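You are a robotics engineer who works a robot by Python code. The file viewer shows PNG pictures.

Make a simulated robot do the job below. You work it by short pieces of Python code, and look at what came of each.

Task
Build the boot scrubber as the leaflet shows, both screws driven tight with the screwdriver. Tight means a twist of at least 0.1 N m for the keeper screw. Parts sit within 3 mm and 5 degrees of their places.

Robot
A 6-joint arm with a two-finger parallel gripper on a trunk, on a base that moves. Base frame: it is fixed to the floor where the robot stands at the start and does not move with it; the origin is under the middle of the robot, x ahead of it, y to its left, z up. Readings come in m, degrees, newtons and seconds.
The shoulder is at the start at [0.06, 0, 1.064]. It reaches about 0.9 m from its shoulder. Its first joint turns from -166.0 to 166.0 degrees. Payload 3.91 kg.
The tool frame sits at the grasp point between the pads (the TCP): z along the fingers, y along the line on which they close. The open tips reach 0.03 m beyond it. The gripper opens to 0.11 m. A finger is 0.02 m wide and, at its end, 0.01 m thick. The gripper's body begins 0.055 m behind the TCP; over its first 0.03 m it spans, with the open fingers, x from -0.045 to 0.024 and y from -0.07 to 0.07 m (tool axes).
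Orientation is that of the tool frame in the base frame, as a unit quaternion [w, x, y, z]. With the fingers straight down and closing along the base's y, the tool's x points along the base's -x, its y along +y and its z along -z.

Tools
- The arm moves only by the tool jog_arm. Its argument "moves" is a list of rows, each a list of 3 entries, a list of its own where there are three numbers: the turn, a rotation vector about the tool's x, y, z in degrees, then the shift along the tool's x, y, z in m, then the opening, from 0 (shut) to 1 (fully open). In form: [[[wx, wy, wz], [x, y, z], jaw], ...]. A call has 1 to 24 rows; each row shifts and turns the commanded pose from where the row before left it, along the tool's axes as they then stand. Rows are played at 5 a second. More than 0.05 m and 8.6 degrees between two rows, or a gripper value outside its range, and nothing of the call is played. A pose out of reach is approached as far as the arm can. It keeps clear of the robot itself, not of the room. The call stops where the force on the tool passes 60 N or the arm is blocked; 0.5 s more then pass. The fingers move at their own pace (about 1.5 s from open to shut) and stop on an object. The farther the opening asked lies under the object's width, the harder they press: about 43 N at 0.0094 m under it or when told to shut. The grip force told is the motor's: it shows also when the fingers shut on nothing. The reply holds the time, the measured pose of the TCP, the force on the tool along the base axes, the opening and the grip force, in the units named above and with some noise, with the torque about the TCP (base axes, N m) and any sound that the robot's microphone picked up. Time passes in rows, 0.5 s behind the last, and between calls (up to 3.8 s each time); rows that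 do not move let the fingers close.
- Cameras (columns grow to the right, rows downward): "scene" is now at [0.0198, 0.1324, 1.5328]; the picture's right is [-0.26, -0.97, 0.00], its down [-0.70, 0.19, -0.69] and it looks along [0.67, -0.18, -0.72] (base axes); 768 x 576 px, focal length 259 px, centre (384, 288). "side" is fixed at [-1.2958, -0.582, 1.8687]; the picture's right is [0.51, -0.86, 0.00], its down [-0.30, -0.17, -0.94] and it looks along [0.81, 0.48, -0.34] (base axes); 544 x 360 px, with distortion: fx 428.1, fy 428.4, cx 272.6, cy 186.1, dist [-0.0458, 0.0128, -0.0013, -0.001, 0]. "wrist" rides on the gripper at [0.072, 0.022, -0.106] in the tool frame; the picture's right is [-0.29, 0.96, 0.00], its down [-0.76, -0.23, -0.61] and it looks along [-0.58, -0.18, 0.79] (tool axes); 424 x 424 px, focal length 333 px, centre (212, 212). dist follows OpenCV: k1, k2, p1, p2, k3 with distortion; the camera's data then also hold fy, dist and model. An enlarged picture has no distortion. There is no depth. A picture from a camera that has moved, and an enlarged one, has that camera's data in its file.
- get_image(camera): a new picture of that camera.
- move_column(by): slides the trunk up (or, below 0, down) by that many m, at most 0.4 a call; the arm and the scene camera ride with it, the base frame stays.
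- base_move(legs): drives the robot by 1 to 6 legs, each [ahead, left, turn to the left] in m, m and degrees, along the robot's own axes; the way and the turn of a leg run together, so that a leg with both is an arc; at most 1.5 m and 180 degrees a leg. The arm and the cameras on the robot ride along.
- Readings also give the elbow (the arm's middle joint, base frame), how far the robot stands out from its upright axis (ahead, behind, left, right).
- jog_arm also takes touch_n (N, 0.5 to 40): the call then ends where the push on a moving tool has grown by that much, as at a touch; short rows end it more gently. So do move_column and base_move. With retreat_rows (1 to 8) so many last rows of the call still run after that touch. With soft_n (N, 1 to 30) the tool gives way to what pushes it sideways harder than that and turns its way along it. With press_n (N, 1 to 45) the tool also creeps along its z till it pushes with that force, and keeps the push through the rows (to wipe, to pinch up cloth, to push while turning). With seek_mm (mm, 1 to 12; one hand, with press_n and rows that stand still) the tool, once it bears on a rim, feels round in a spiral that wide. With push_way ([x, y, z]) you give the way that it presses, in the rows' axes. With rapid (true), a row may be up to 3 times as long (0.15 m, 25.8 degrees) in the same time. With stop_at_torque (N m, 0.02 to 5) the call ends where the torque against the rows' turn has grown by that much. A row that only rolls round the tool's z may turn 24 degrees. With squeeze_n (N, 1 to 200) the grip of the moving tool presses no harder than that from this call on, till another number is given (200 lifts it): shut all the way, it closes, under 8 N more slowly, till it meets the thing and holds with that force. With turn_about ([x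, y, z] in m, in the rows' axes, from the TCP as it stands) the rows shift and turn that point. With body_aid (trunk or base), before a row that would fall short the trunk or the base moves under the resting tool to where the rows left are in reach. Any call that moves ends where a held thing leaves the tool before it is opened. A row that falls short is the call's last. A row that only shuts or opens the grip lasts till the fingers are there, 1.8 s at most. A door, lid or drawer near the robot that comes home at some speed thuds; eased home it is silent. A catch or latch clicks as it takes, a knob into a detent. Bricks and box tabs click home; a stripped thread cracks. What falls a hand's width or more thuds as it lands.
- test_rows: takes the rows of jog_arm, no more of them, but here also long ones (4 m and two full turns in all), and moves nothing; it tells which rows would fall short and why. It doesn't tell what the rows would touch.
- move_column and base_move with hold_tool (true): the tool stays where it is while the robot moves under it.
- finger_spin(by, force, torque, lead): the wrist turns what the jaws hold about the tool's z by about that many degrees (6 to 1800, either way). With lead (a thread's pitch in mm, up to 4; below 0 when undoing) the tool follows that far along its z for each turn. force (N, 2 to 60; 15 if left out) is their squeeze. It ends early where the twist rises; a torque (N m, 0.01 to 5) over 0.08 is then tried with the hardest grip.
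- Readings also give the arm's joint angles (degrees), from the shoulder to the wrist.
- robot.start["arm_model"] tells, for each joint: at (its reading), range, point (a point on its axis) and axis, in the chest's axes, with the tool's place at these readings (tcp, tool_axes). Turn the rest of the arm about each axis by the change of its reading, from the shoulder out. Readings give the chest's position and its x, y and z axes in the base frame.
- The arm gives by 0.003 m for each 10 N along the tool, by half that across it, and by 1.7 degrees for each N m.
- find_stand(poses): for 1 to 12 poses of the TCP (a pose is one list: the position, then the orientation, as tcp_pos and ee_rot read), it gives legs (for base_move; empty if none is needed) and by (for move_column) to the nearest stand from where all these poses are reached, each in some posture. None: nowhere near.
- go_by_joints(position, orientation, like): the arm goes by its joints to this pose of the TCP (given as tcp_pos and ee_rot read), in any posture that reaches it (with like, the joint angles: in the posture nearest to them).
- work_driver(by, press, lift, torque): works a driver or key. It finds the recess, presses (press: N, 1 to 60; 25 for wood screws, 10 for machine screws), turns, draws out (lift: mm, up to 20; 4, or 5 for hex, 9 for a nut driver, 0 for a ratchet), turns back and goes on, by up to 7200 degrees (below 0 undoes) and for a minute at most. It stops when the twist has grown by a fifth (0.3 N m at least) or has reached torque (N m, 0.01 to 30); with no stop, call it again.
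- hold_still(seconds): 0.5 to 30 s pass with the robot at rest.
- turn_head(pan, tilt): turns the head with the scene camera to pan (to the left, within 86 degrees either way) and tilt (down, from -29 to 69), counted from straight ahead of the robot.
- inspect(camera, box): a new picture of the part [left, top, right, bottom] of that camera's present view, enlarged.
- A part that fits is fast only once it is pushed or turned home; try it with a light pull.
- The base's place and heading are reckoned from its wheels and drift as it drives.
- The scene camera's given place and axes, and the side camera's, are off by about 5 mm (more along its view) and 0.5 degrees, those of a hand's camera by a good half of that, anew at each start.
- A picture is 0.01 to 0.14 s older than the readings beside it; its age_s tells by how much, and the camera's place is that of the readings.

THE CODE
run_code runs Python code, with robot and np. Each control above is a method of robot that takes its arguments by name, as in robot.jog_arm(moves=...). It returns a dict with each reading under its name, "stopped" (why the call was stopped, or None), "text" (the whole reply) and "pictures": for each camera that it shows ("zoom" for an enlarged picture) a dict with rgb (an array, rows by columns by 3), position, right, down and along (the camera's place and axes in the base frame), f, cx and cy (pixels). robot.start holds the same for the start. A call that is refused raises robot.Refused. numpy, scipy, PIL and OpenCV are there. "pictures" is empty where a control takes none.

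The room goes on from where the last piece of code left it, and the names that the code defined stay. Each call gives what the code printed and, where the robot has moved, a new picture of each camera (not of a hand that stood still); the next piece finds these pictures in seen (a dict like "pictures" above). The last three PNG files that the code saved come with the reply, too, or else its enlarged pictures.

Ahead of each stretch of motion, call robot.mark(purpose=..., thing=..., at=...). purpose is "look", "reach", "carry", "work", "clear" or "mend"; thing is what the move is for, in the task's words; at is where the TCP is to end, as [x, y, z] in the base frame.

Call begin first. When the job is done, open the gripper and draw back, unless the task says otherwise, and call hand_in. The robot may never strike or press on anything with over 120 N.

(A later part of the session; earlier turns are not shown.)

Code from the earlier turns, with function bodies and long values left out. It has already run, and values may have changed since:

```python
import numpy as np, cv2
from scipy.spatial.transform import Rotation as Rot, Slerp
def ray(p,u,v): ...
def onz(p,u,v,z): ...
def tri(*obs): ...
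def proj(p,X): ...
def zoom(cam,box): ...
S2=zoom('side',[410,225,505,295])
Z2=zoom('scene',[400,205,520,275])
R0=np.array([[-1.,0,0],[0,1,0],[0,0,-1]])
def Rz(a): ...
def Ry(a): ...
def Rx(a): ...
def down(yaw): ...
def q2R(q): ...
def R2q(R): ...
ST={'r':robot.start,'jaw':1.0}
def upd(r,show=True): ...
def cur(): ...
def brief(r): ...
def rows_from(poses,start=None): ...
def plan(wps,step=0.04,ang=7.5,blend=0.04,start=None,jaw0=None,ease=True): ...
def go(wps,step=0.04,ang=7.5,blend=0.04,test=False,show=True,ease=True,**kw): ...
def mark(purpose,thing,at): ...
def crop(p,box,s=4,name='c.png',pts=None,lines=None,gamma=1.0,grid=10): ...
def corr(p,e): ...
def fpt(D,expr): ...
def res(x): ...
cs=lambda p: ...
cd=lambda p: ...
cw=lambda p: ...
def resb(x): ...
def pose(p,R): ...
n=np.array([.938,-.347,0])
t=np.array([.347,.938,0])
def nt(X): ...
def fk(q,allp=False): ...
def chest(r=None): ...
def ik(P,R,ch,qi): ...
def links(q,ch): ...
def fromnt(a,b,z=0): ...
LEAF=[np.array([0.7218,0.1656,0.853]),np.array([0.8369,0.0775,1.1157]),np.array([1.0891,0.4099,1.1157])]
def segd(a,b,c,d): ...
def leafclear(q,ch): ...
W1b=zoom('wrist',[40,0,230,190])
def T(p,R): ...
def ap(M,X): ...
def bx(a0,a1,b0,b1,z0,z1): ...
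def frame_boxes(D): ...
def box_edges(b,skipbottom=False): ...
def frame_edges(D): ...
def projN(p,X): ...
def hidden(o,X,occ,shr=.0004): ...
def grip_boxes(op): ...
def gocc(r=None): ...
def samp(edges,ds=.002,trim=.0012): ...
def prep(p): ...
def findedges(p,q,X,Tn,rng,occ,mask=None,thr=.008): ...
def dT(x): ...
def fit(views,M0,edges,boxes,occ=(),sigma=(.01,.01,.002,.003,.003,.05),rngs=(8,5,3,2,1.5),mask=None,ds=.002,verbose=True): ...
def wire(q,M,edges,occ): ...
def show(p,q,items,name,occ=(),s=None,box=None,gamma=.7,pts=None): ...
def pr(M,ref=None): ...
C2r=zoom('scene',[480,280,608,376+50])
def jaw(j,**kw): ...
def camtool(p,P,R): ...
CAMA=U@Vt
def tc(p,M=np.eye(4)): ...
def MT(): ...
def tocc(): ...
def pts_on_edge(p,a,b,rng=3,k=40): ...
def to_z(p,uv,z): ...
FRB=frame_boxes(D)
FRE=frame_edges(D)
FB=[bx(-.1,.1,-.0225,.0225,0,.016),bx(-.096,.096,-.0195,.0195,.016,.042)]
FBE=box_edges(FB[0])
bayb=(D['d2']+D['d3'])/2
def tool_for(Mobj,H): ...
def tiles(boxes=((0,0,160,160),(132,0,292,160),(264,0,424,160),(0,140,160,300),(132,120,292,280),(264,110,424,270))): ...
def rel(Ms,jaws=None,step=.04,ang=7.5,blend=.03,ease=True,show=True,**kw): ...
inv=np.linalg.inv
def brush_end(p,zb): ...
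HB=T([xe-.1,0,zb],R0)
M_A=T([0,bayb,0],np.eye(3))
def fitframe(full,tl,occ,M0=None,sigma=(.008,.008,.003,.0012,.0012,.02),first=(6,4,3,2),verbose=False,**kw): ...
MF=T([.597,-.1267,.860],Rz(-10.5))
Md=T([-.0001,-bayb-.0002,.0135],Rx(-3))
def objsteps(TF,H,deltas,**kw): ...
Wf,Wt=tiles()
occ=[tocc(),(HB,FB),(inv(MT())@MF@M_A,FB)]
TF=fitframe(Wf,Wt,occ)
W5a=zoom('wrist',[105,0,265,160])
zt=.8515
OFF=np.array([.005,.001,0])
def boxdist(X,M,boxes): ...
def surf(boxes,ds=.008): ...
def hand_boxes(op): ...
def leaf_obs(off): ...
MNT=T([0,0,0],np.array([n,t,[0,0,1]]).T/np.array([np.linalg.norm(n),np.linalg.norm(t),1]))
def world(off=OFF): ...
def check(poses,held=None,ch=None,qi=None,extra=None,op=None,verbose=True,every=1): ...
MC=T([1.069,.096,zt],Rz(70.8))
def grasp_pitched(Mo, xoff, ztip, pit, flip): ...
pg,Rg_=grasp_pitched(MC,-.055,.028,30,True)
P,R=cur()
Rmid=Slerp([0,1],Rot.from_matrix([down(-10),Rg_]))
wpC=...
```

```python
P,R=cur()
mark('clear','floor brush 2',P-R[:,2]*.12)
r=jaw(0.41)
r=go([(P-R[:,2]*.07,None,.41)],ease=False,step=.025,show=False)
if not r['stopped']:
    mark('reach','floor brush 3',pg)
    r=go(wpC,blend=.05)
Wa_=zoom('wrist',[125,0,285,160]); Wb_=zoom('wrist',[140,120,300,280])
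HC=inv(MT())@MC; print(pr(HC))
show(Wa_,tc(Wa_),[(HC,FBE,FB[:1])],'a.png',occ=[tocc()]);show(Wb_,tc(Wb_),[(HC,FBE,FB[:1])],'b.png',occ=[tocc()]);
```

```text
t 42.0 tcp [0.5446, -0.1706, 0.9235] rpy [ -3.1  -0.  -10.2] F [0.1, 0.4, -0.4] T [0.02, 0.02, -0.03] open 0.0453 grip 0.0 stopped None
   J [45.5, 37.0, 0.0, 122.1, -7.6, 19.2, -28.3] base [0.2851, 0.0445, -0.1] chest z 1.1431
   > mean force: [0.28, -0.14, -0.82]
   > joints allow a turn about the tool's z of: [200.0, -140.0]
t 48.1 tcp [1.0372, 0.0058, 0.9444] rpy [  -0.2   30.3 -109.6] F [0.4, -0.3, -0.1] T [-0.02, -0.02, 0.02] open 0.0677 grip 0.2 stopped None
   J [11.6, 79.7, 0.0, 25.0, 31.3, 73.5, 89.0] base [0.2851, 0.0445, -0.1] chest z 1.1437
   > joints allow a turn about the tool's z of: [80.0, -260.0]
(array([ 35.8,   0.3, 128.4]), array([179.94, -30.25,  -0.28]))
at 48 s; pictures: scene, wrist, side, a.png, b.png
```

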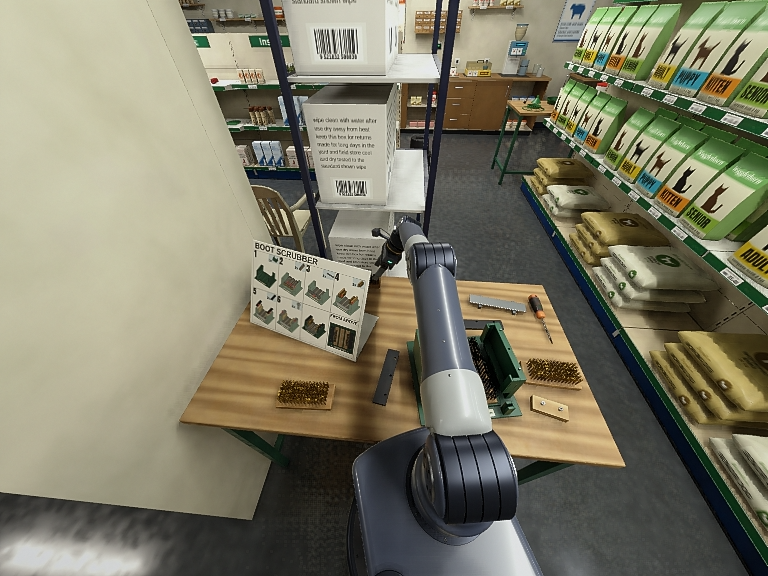

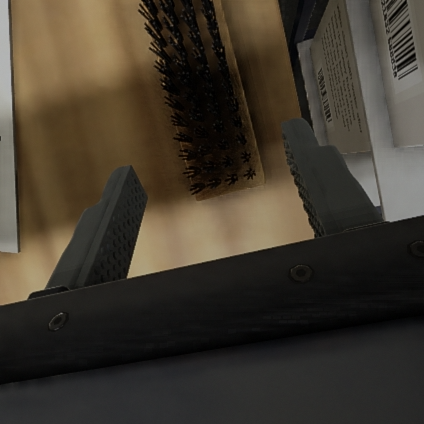

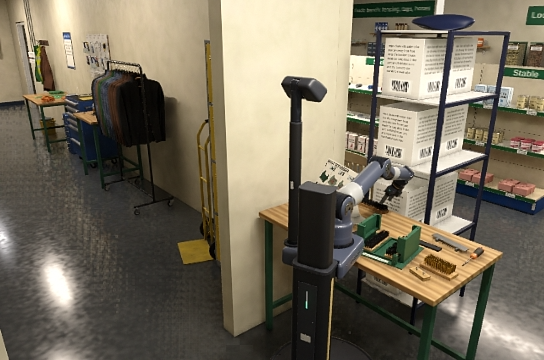

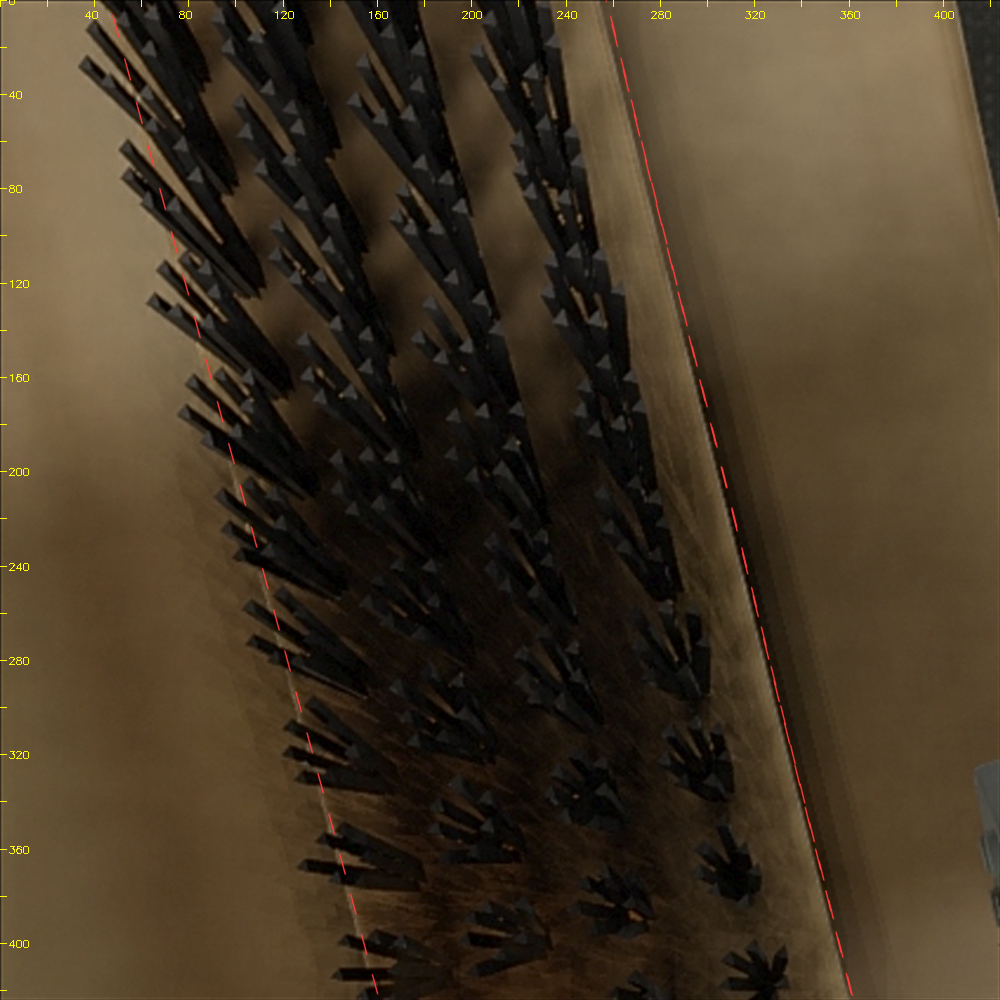

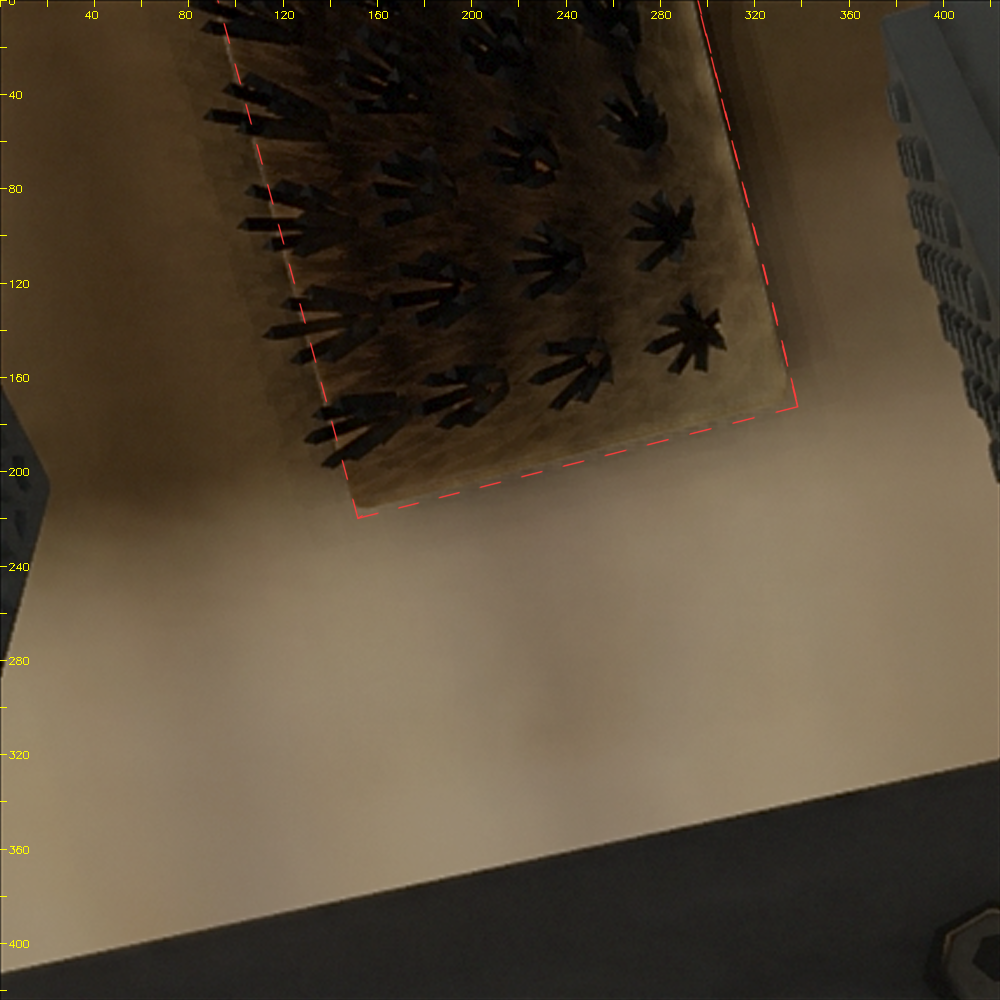

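```python
r=rel([T([0,0,.045],np.eye(3))],jaws=[.56],step=.02)
r=jaw(0.22)
HC=inv(MT())@MC; print(pr(HC))
Wa_=zoom('wrist',[105,0,265,160]); Wb_=zoom('wrist',[140,120,300,280])
show(Wa_,tc(Wa_),[(HC,FBE,FB[:1])],'a.png',occ=[tocc()],gamma=.5);show(Wb_,tc(Wb_),[(HC,FBE,FB[:1])],'b.png',occ=[tocc()],gamma=.5);
```

```text
t 49.2 tcp [1.0461, 0.0249, 0.9055] rpy [  -0.4   29.9 -109.7] F [0.5, -0.4, 0.5] T [0.02, -0.05, 0.01] open 0.0625 grip 0.0 stopped None
   J [9.7, 85.2, 0.0, 20.5, 31.3, 72.0, 90.2] base [0.2851, 0.0445, -0.1] chest z 1.1437
   > joints allow a turn about the tool's z of: [80.0, -260.0]
t 50.0 tcp [1.0458, 0.0254, 0.9056] rpy [   0.1   29.9 -109.3] F [0.0, 0.7, 0.3] T [0.04, 0.04, 0.01] open 0.0382 grip 43.3 stopped None
   J [9.7, 84.7, 0.0, 21.4, 31.4, 71.2, 89.8] base [0.2851, 0.0445, -0.1] chest z 1.1437
   > mean force: [0.02, -0.04, 0.19]
   > joints allow a turn about the tool's z of: [80.0, -260.0]
(array([37.4, -1.5, 84. ]), array([-179.87,  -29.94,   -0.13]))
at 50 s; pictures: scene, wrist, side, a.png, b.png
```

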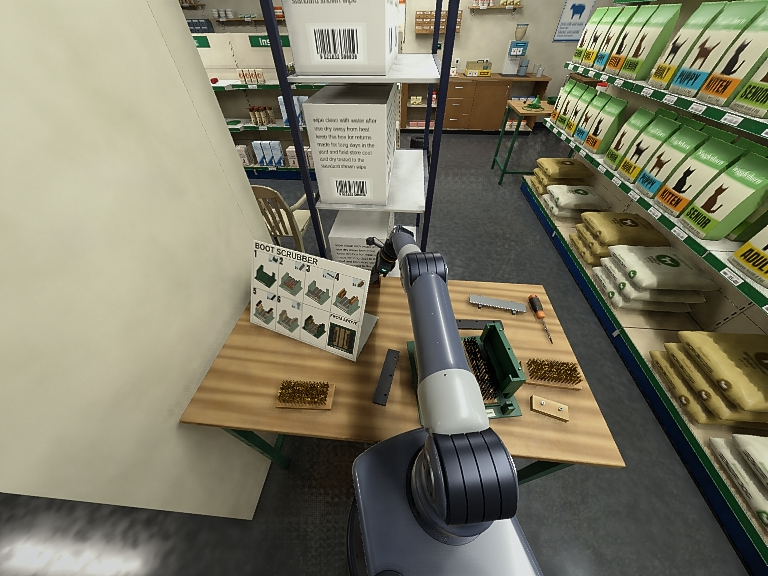

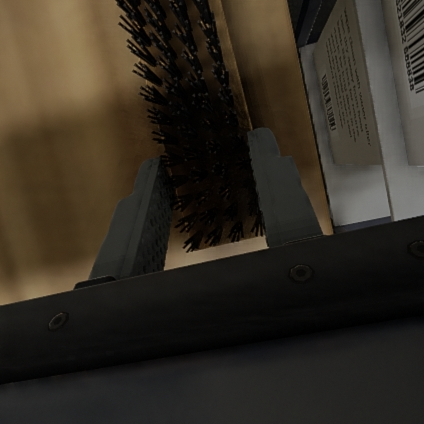

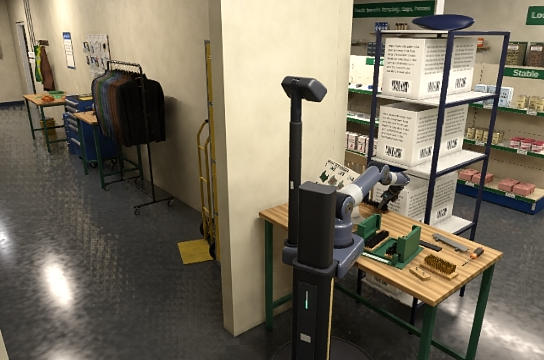

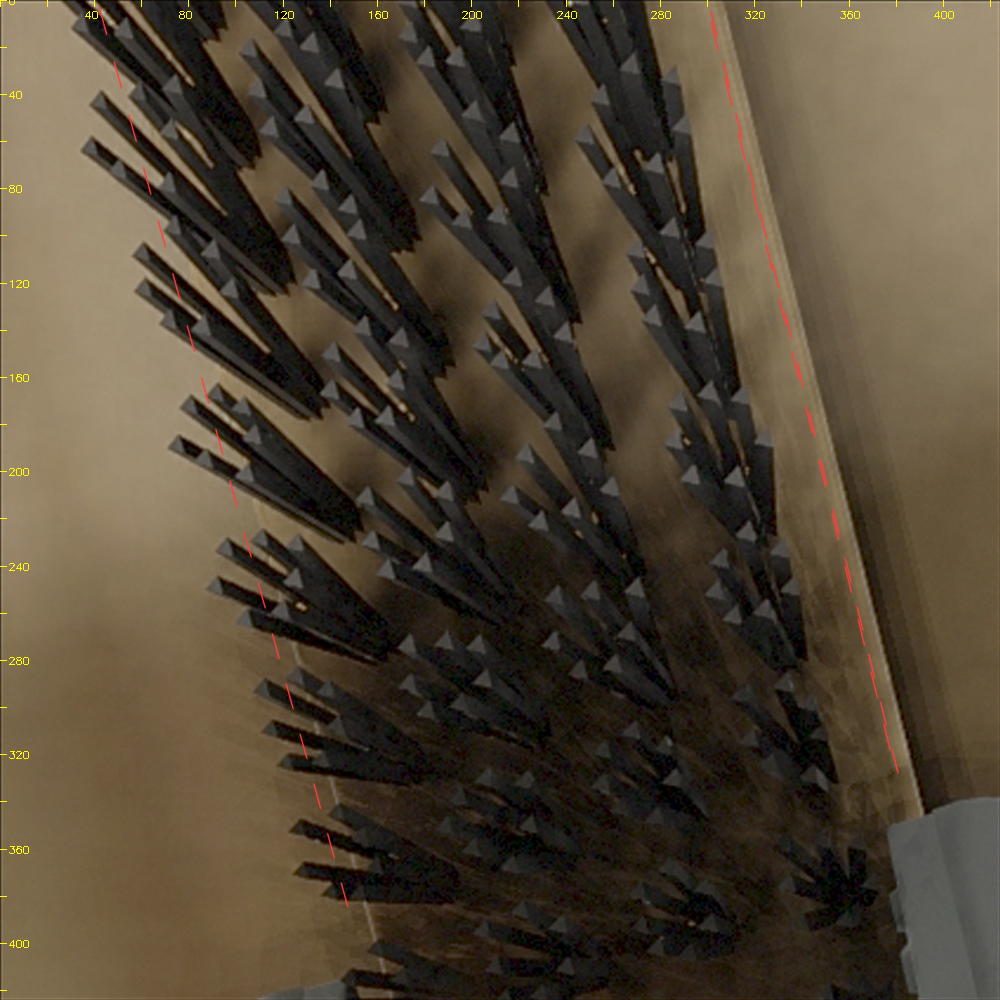

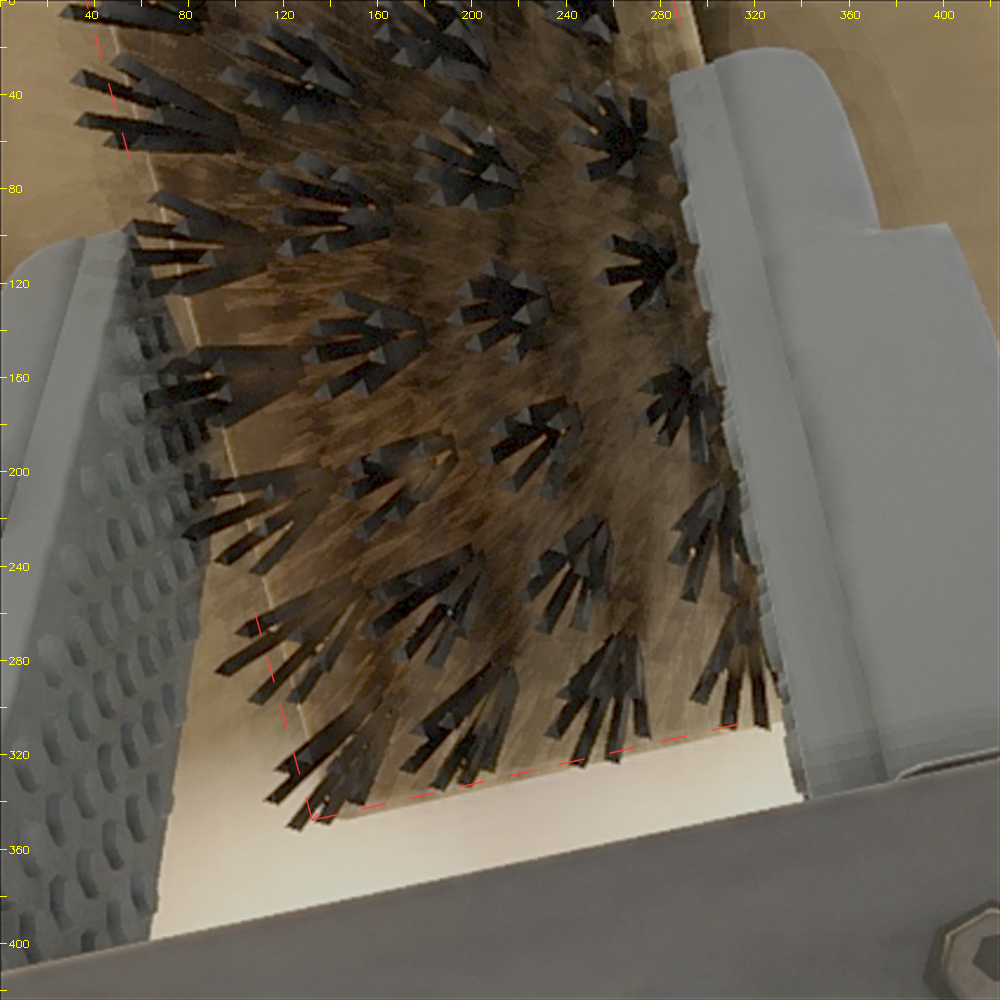

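```python
Rhc=Rot.from_euler('xyz',[180,-29.94,0],degrees=True).as_matrix()
HC=T(np.array([.0374,0,.084])+Rhc@[-.0003,0,0],Rhc)
WCa,WCb=Wa_,Wb_
MF=T([.5975,-.1265,.8598],Rz(-10.35))
def ow(Mo,H,j=None):
    p,R=tool_for(Mo,H); return (p,R,j)
Mnow=MT()@HC
wp=[ow(T(Mnow[:3,3]+[-.008,-.012,.045],Mnow[:3,:3]),HC),ow(T([.93,-.10,.99],Rz(88)),HC),ow(T([.74,-.15,1.03],Rz(135)),HC),ow(MF@T([0.01,0,.15],Rz(180)),HC),ow(MF@T([0,0,.11],Rz(180)),HC)]
Q=check(plan(wp,blend=.06),held=(HC,FB),op=.038)
Q=check(plan([ow(MF@T([0,0,.01],Rz(180)),HC)],start=wp[-1][:2]),held=(HC,FB),op=.045,qi=Q[-1,:7])
```

```text
rows 21 ik err max 0.0 J min [ 10.  40.   0.  23.  -8.  72. -13.] max [ 31.  82.   0.  86.  31. 105.  90.] end [ 26.  42.   0.  86.  -8.  81. -12.] maxstep 8.0
   {('hand', 'table'): (0.0417, 0), ('held', 'table'): (0.0185, 0), ('held', 'frame'): (0.0394, 12)}
rows 5 ik err max 0.0 J min [ 26.  44.   0.  86.  -8.  69. -12.] max [ 26.  54.   0.  86.  -8.  79. -10.] end [ 26.  54.   0.  86.  -8.  69. -10.] maxstep 4.0
   {('hand', 'table'): (0.0414, 4), ('hand', 'frame'): (0.0243, 4), ('held', 'table'): (0.0183, 4), ('held', 'frame'): (0.0013, 4)}
at 50 s; pictures: none, as the robot has not moved
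```

```python
mark('carry','floor brush 3',tool_for(MF@T([0,0,0],Rz(180)),HC)[0])
r=go(wp,blend=.06)
M_B=T([0,-bayb,0],np.eye(3))
Wf,Wt=tiles(); T_=inv(MT())@MF; occ=[tocc(),(HC,FB),(T_@M_A,FB),(T_@M_B,FB)]; TF=fitframe(Wf,Wt,occ,verbose=True)
print('frame in base',pr(MT()@TF),'brush in frame',pr(HC,TF))
Wb_=zoom('wrist',[140,120,300,280])
show(Wf,tc(Wf),[(TF,FRE,FRB),(HC,FBE,FB[:1]),(TF@M_A,FBE,FB),(TF@M_B,FBE,FB)],'a.png',occ=[tocc()],gamma=.5);show(Wb_,tc(Wb_),[(HC,FBE,FB[:1])],'b.png',occ=[tocc()],gamma=.5);
```

```text
t 54.6 tcp [0.6698, -0.1376, 1.0243] rpy [  0.4  29.9 -10.5] F [0.2, 0.2, -2.3] T [-0.01, -0.14, -0.04] open 0.0381 grip 43.6 stopped None
   J [25.4, 42.4, 0.0, 85.6, -7.2, 81.1, -12.1] base [0.2851, 0.0445, -0.1] chest z 1.1434
   > joints allow a turn about the tool's z of: [180.0, -160.0]
fit n 315 med 0.27 d mm [-0.03  0.08  0.67] deg [-0.   -0.06 -0.12]
fit n 338 med 0.21 d mm [-0.02 -0.12  0.28] deg [0.02 0.01 0.13]
frame in base (array([ 597.4, -126.5,  860.7]), array([  0.02,   0.01, -10.34])) brush in frame (array([ -0.9,   2.9, 109.4]), array([ -0.33,   0.01, 179.67]))
at 55 s; pictures: scene, wrist, side, a.png, b.png
```

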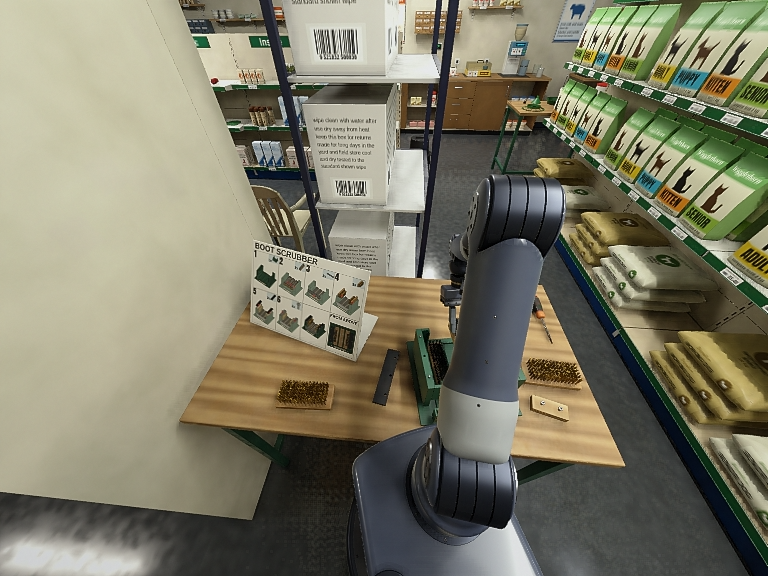

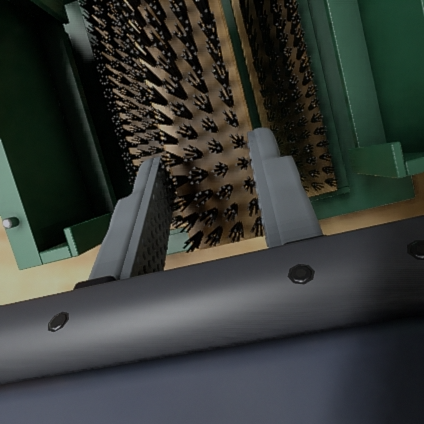

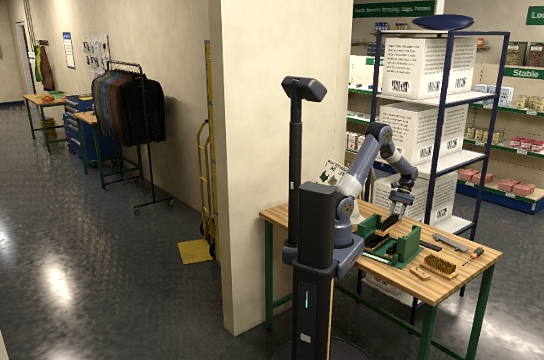

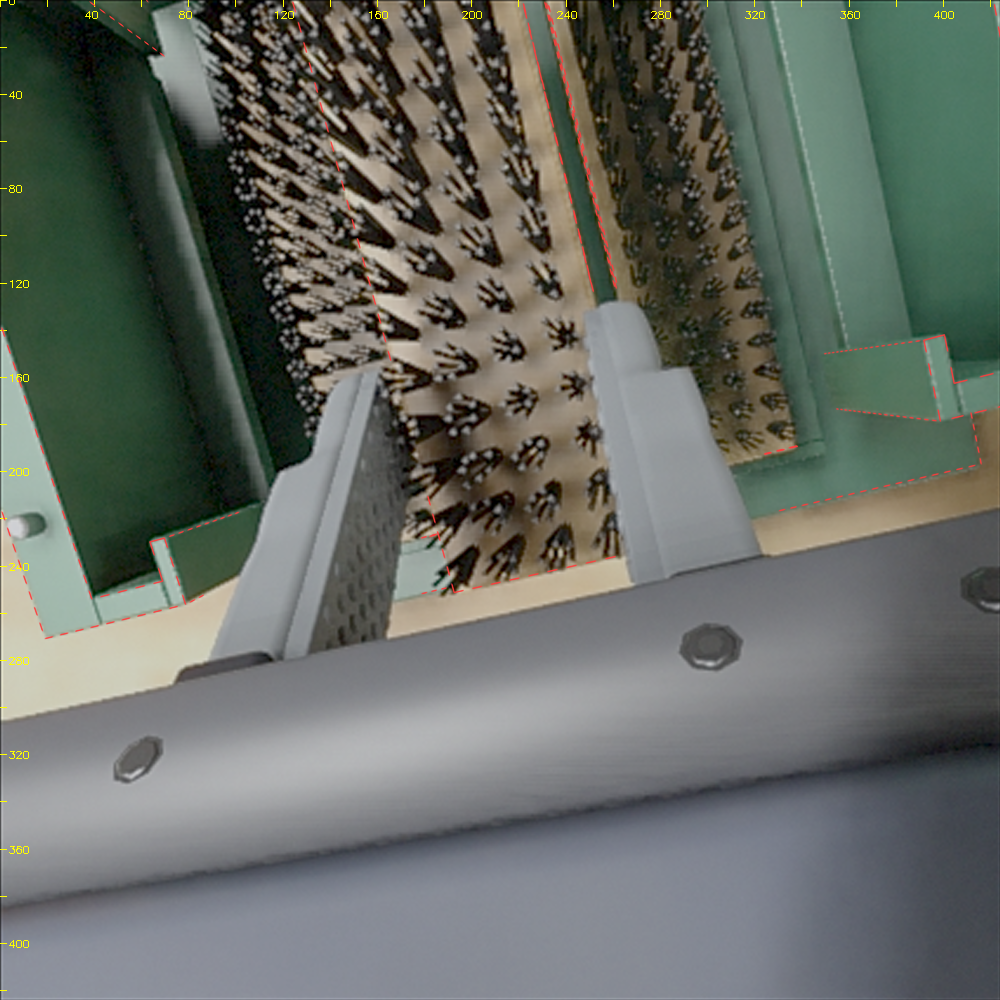

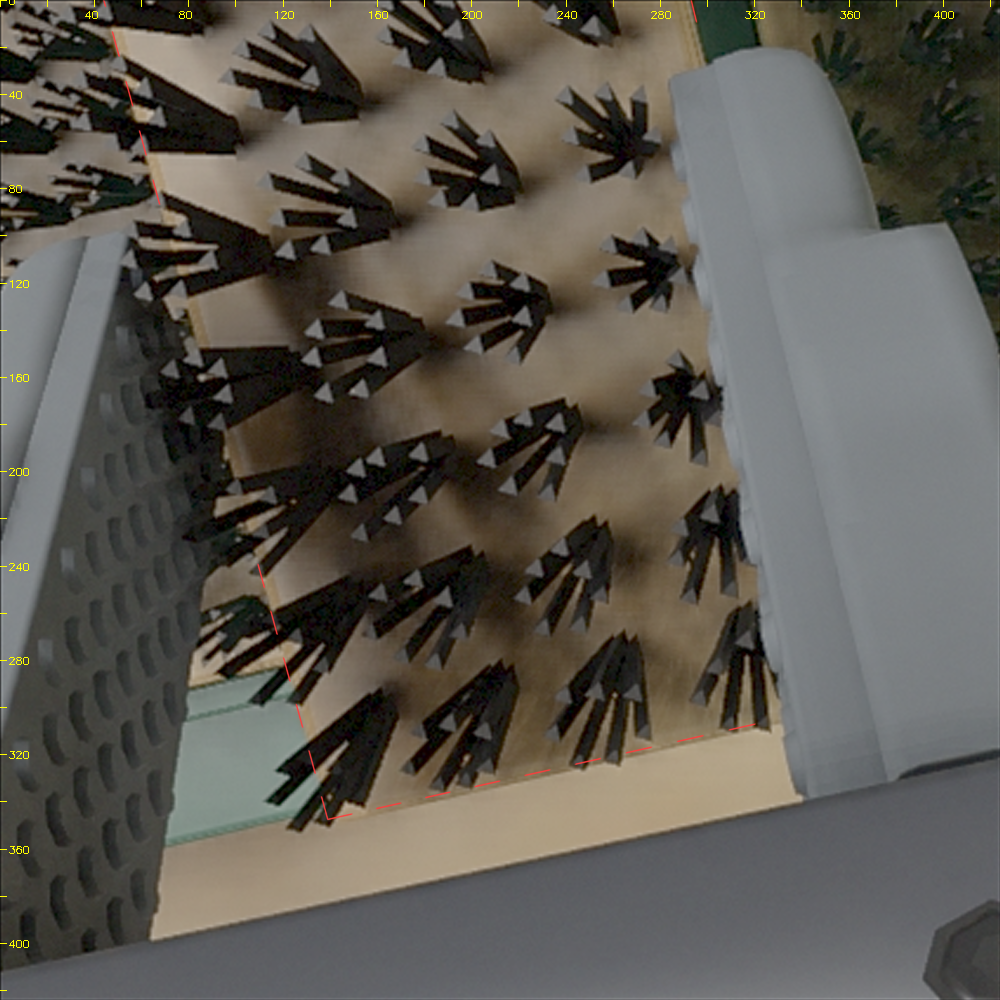

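```python
e_=pts_on_edge(Wb_,(165,341.5),(300,311),3,60); print(e_)
def on_plane(q,uv,M,z):
    o,d=ray(q,*uv); Mi=inv(M); o=ap(Mi,o); d=Mi[:3,:3]@d; return o+d*(z-o[2])/d[2]
ee=[on_plane(tc(Wb_),x,HC,.016) for x in e_[:2]]; print(ee)
HC=HC@T([(ee[0][0]+ee[1][0])/2-.00027+.1,0,0],np.eye(3))
Md=T([0,0,.0165],Rz(180))
r=rel([TF@Md@inv(HC)],step=.025)
Wf,Wt=tiles(); T_=inv(MT())@MF; occ=[tocc(),(HC,FB),(T_@M_A,FB),(T_@M_B,FB)]; TF=fitframe(Wf,Wt,occ,verbose=True)
print('frame in base',pr(MT()@TF),'brush in frame',pr(HC,TF))
Wa_=zoom('wrist',[170,0,310,140])
show(Wf,tc(Wf),[(TF,FRE,FRB),(HC,FBE,FB[:1]),(TF@M_A,FBE,FB),(TF@M_B,FBE,FB)],'a.png',occ=[tocc()],gamma=.5);show(Wa_,tc(Wa_),[(TF,FRE,FRB),(HC,FBE,FB[:1])],'b.png',occ=[tocc()],gamma=.5)
Zb=zoom('side',[352,190,422,260]);crop(Zb,(140,150,400,350),3.8,'c.png',gamma=.6);
```

```text
(array([165.5464, 343.9145]), array([300.5359, 313.3682]), 0.07937750071671262)
[array([-0.1005,  0.0171,  0.016 ]), array([-0.1004, -0.0101,  0.016 ])]
t 56.1 tcp [0.6698, -0.139, 0.9314] rpy [ -0.3  29.9 -10.3] F [0.0, -0.2, -1.1] T [-0.01, -0.12, 0.02] open 0.0381 grip 42.8 stopped None
   J [25.3, 53.2, 0.0, 86.3, -8.2, 69.5, -10.4] base [0.2851, 0.0445, -0.1] chest z 1.1434
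   > joints allow a turn about the tool's z of: [180.0, -160.0]
fit n 110 med 0.36 d mm [-0.24  0.24  0.15] deg [0.   0.   0.17]
fit n 131 med 0.28 d mm [ 0.14 -0.28 -0.24] deg [-0.    0.02  0.08]
frame in base (array([ 597.4, -126.5,  859.7]), array([ -0.  ,   0.02, -10.1 ])) brush in frame (array([ 0.2,  0.3, 17.5]), array([  0.22,   0.06, 179.94]))
at 56 s; pictures: scene, wrist, side, a.png, b.png, c.png
```

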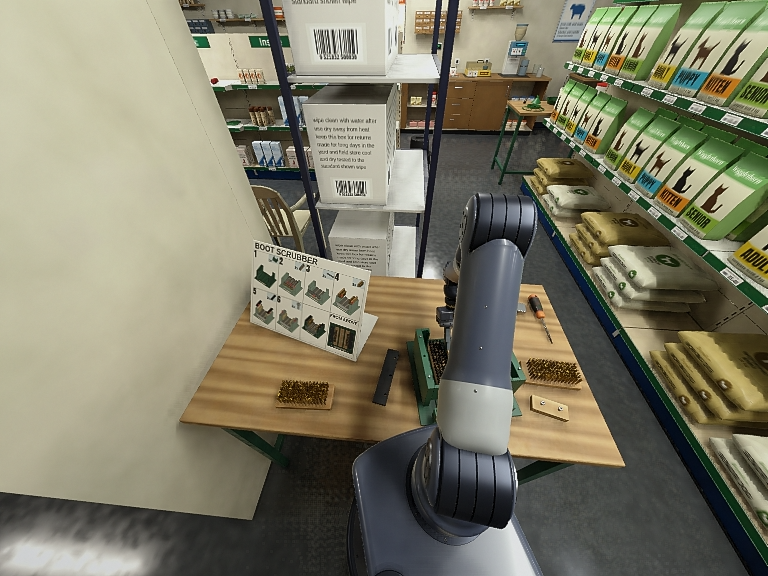

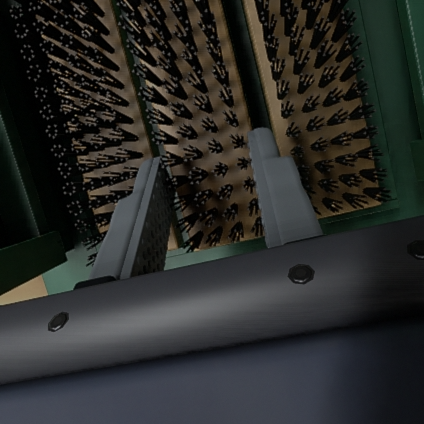

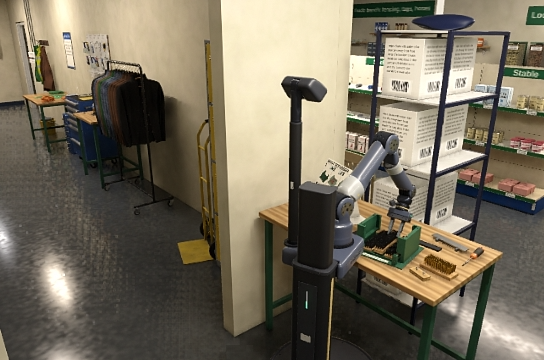

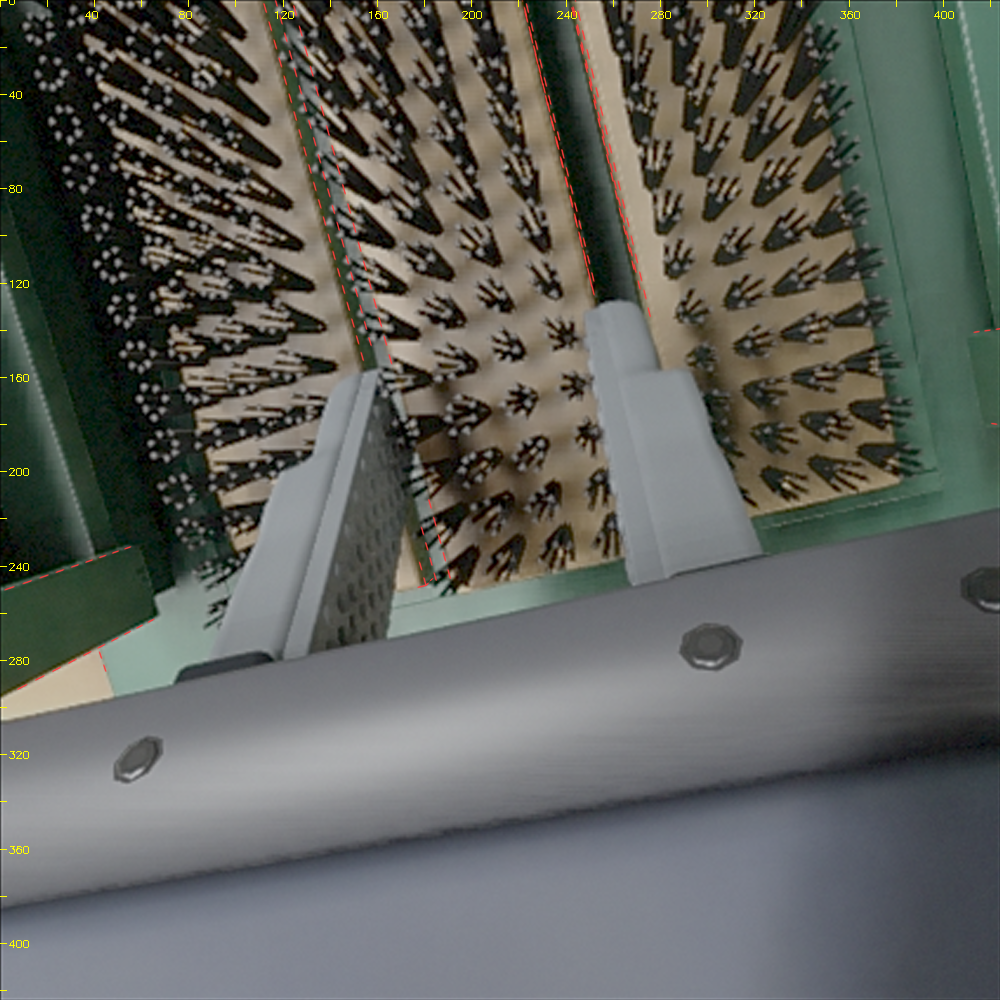

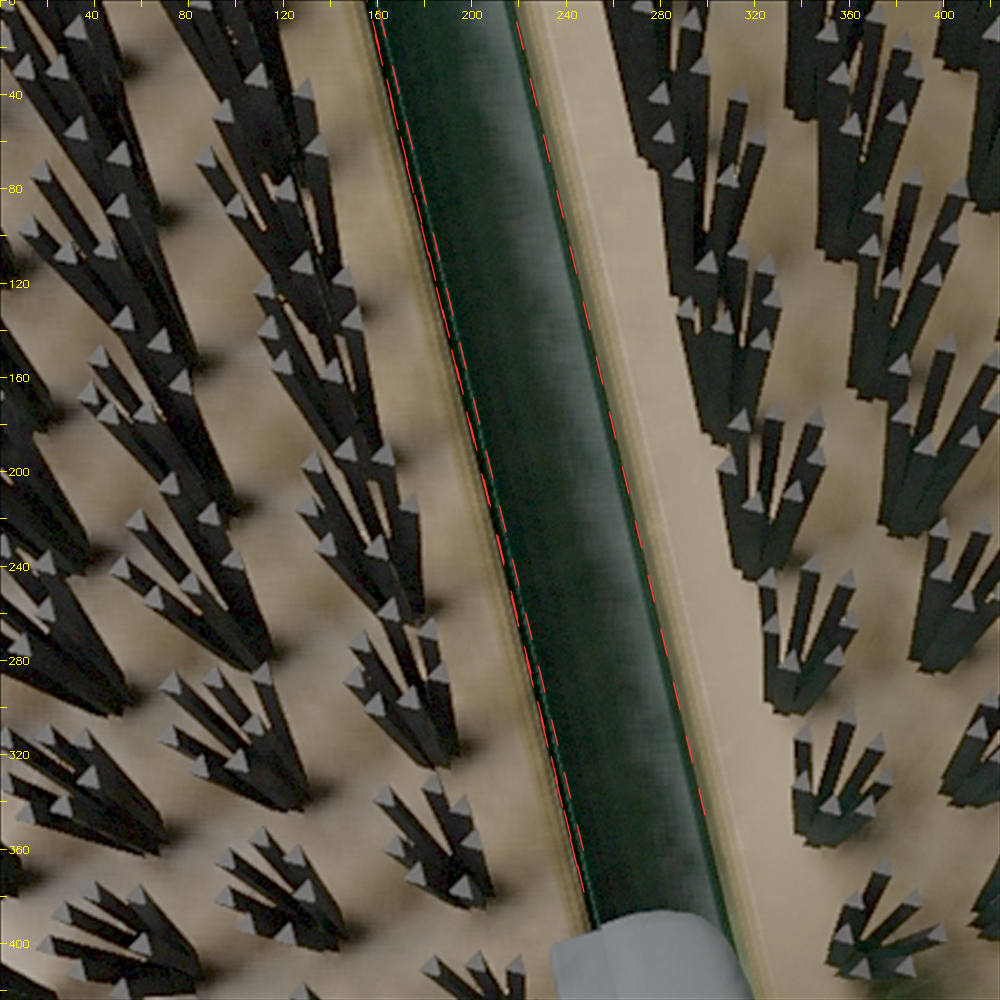

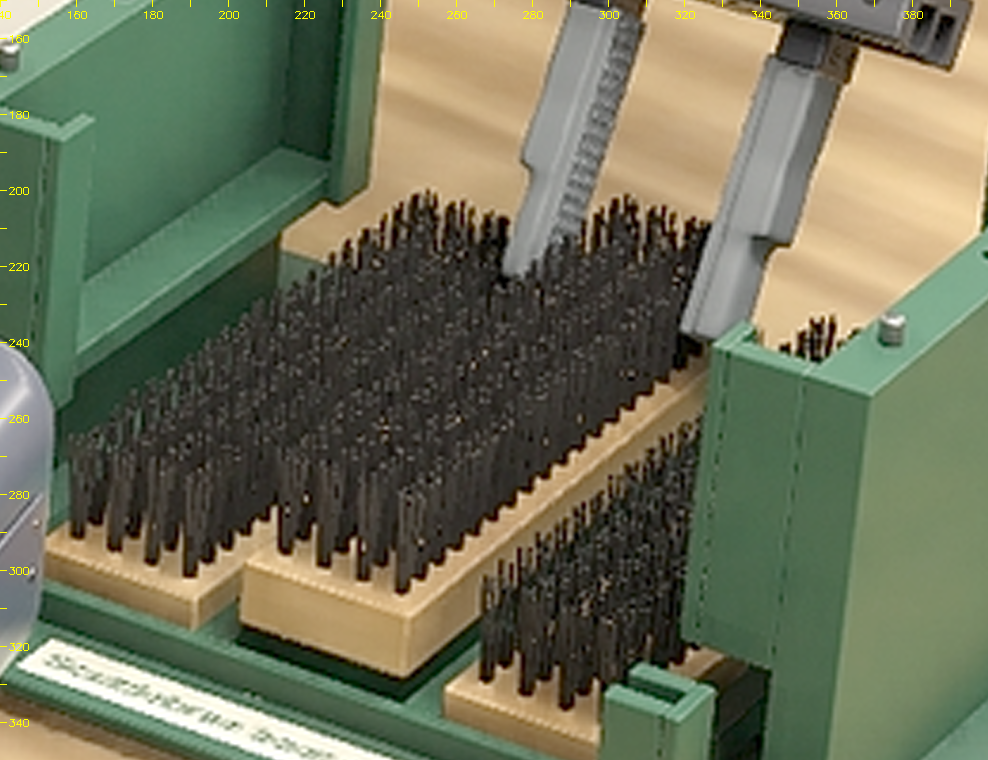

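```python
r=objsteps(TF,HC,[[-.0002,-.0003,-z] for z in (.003,.006,.008,.010,.012,.014,.016,.0175,.019)],touch_n=4)
Wf,Wt=tiles(); T_=inv(MT())@MF; occ=[tocc(),(HC,FB),(T_@M_A,FB),(T_@M_B,FB)]; TF=fitframe(Wf,Wt,occ,verbose=True)
print('frame in base',pr(MT()@TF),'brush in frame',pr(HC,TF))
Zb=zoom('side',[352,190,422,260]);crop(Zb,(140,150,400,350),3.8,'c.png',gamma=.6);
```

```text
t 58.4 tcp [0.6705, -0.1393, 0.9172] rpy [ -0.1  29.9 -10.3] F [0.7, -0.2, -1.2] T [-0.01, -0.06, -0.03] open 0.0381 grip 42.4 stopped stopped in row 9: the force on the tool changed by as much as was asked; the commanded pose now lies on the row's line, as far along as the tool got
   J [25.4, 55.4, 0.0, 85.9, -8.3, 67.9, -10.2] base [0.2851, 0.0445, -0.1] chest z 1.1434
   > joints allow a turn about the tool's z of: [180.0, -160.0]
   > stopped in row 9: the force on the tool changed by as much as was asked; the commanded pose now lies on the row's line, as far along as the tool got
fit n 129 med 0.28 d mm [ 1.43 -0.59 -1.52] deg [ 0.   -0.   -0.01]
fit n 171 med 0.19 d mm [-0.11  0.22 -0.2 ] deg [-0.01  0.01  0.11]
frame in base (array([ 598.7, -127.1,  858.1]), array([ -0.01,   0.01, -10.25])) brush in frame (array([-0.5,  0.6,  4.9]), array([   0.1 ,    0.04, -179.93]))
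at 58 s; pictures: scene, wrist, side, c.png
```

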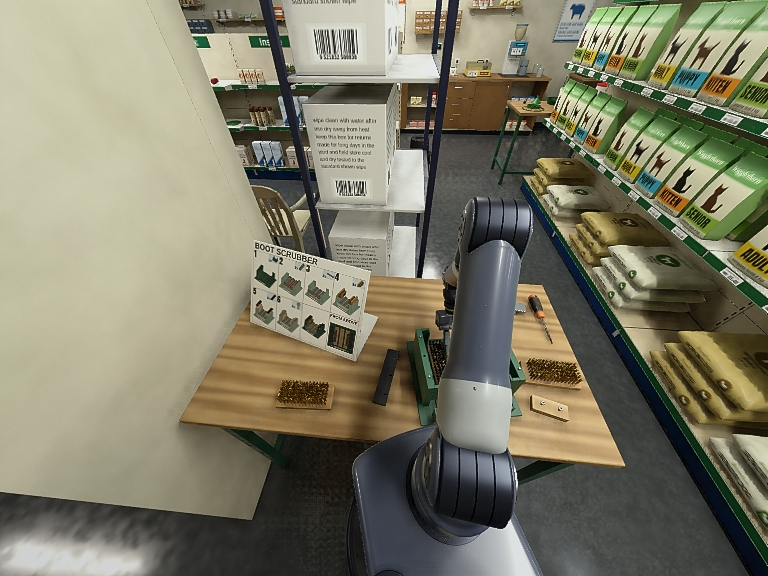

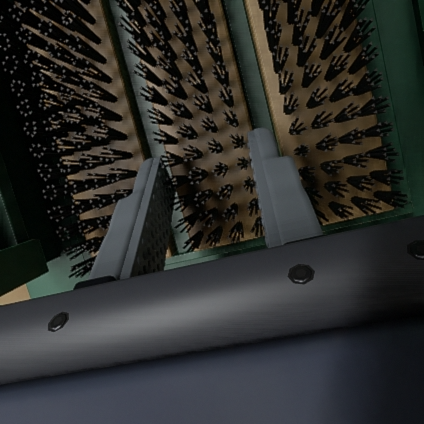

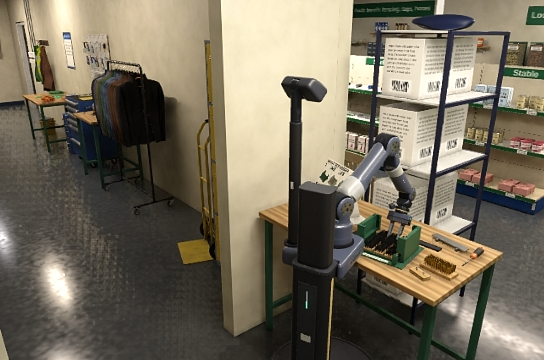

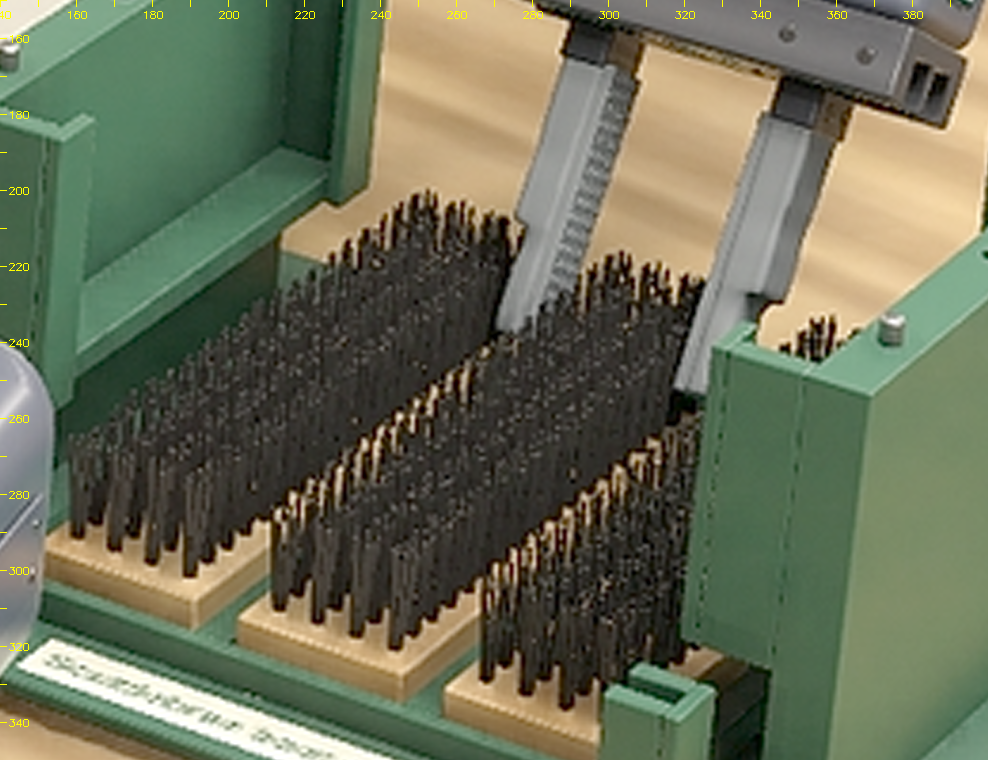

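```python
zt=.850
def cw2(p):
    e=np.zeros(6); e[:3]=CAMA.T@np.array([0,.0011,0]); return corr(p,e)
q=cw2(W1b)
for z in (.864,.868,.872):
    c_=[onz(q,u/2.4,v/2.4,z) for u,v in [(45,645),(746,655),(751,780),(80,769)]]
    print(z,np.mean(c_,0),[round(float(np.linalg.norm(c_[i]-c_[(i+1)%4])),4) for i in range(4)],np.degrees(np.arctan2(*(c_[1]-c_[0])[1::-1])))
print('stands',[onz(q,u/2.4,v/2.4,.862) for u,v in [(166,602),(197,602),(211,794),(241,794),(589,610),(625,610),(608,799),(640,799)]])
for z in (.856,.858,.86):
    c_=[onz(q,u/2.4,v/2.4,z) for u,v in [(265,301),(932,150),(959,312),(323,451)]]
    h_=[onz(q,u/2.4,v/2.4,z) for u,v in [(410,400),(625,352),(848,302)]]
    print('keeper',z,np.mean(c_,0),[round(float(np.linalg.norm(c_[i]-c_[(i+1)%4])),4) for i in range(4)],np.degrees(np.arctan2(*(c_[1]-c_[0])[1::-1])),h_,np.linalg.norm(h_[2]-h_[0]))
crop(Z2,(190,250,540,390),3.5,'a.png',gamma=.8)
crop(S2,(120,20,420,220),4,'b.png',gamma=.8)
crop(C2r,(0,0,C2r['rgb'].shape[1],C2r['rgb'].shape[0]),1.7,'c.png',gamma=.8,grid=20);
```

```text
0.864 [ 0.8066 -0.391   0.864 ] [0.2015, 0.0395, 0.2017, 0.0389] 60.17824097915691
0.868 [ 0.8056 -0.3891  0.868 ] [0.1998, 0.0391, 0.2001, 0.0386] 60.17824097915691
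0.872 [ 0.8046 -0.3871  0.872 ] [0.1982, 0.0388, 0.1985, 0.0382] 60.178240979156925
stands [array([ 0.7472, -0.4301,  0.862 ]), array([ 0.7515, -0.4224,  0.862 ]), array([ 0.7989, -0.4608,  0.862 ]), array([ 0.8033, -0.4528,  0.862 ]), array([ 0.8074, -0.3262,  0.862 ]), array([ 0.8124, -0.3173,  0.862 ]), array([ 0.8589, -0.3559,  0.862 ]), array([ 0.8636, -0.3473,  0.862 ])]
keeper 0.856 [ 0.7453 -0.2755  0.856 ] [0.177, 0.0381, 0.1769, 0.0387] 72.34761329587295 [array([ 0.738 , -0.3366,  0.856 ]), array([ 0.756, -0.279,  0.856]), array([ 0.774 , -0.2212,  0.856 ])] 0.12082013892064285
keeper 0.858 [ 0.7451 -0.275   0.858 ] [0.1763, 0.038, 0.1762, 0.0386] 72.34761329587299 [array([ 0.7378, -0.3358,  0.858 ]), array([ 0.7557, -0.2785,  0.858 ]), array([ 0.7736, -0.2209,  0.858 ])] 0.1203373386116126
keeper 0.86 [ 0.7448 -0.2745  0.86  ] [0.1755, 0.0378, 0.1755, 0.0384] 72.34761329587297 [array([ 0.7376, -0.3351,  0.86  ]), array([ 0.7554, -0.278 ,  0.86  ]), array([ 0.7733, -0.2206,  0.86  ])] 0.1198545383025824
at 58 s; pictures: a.png, b.png, c.png
```

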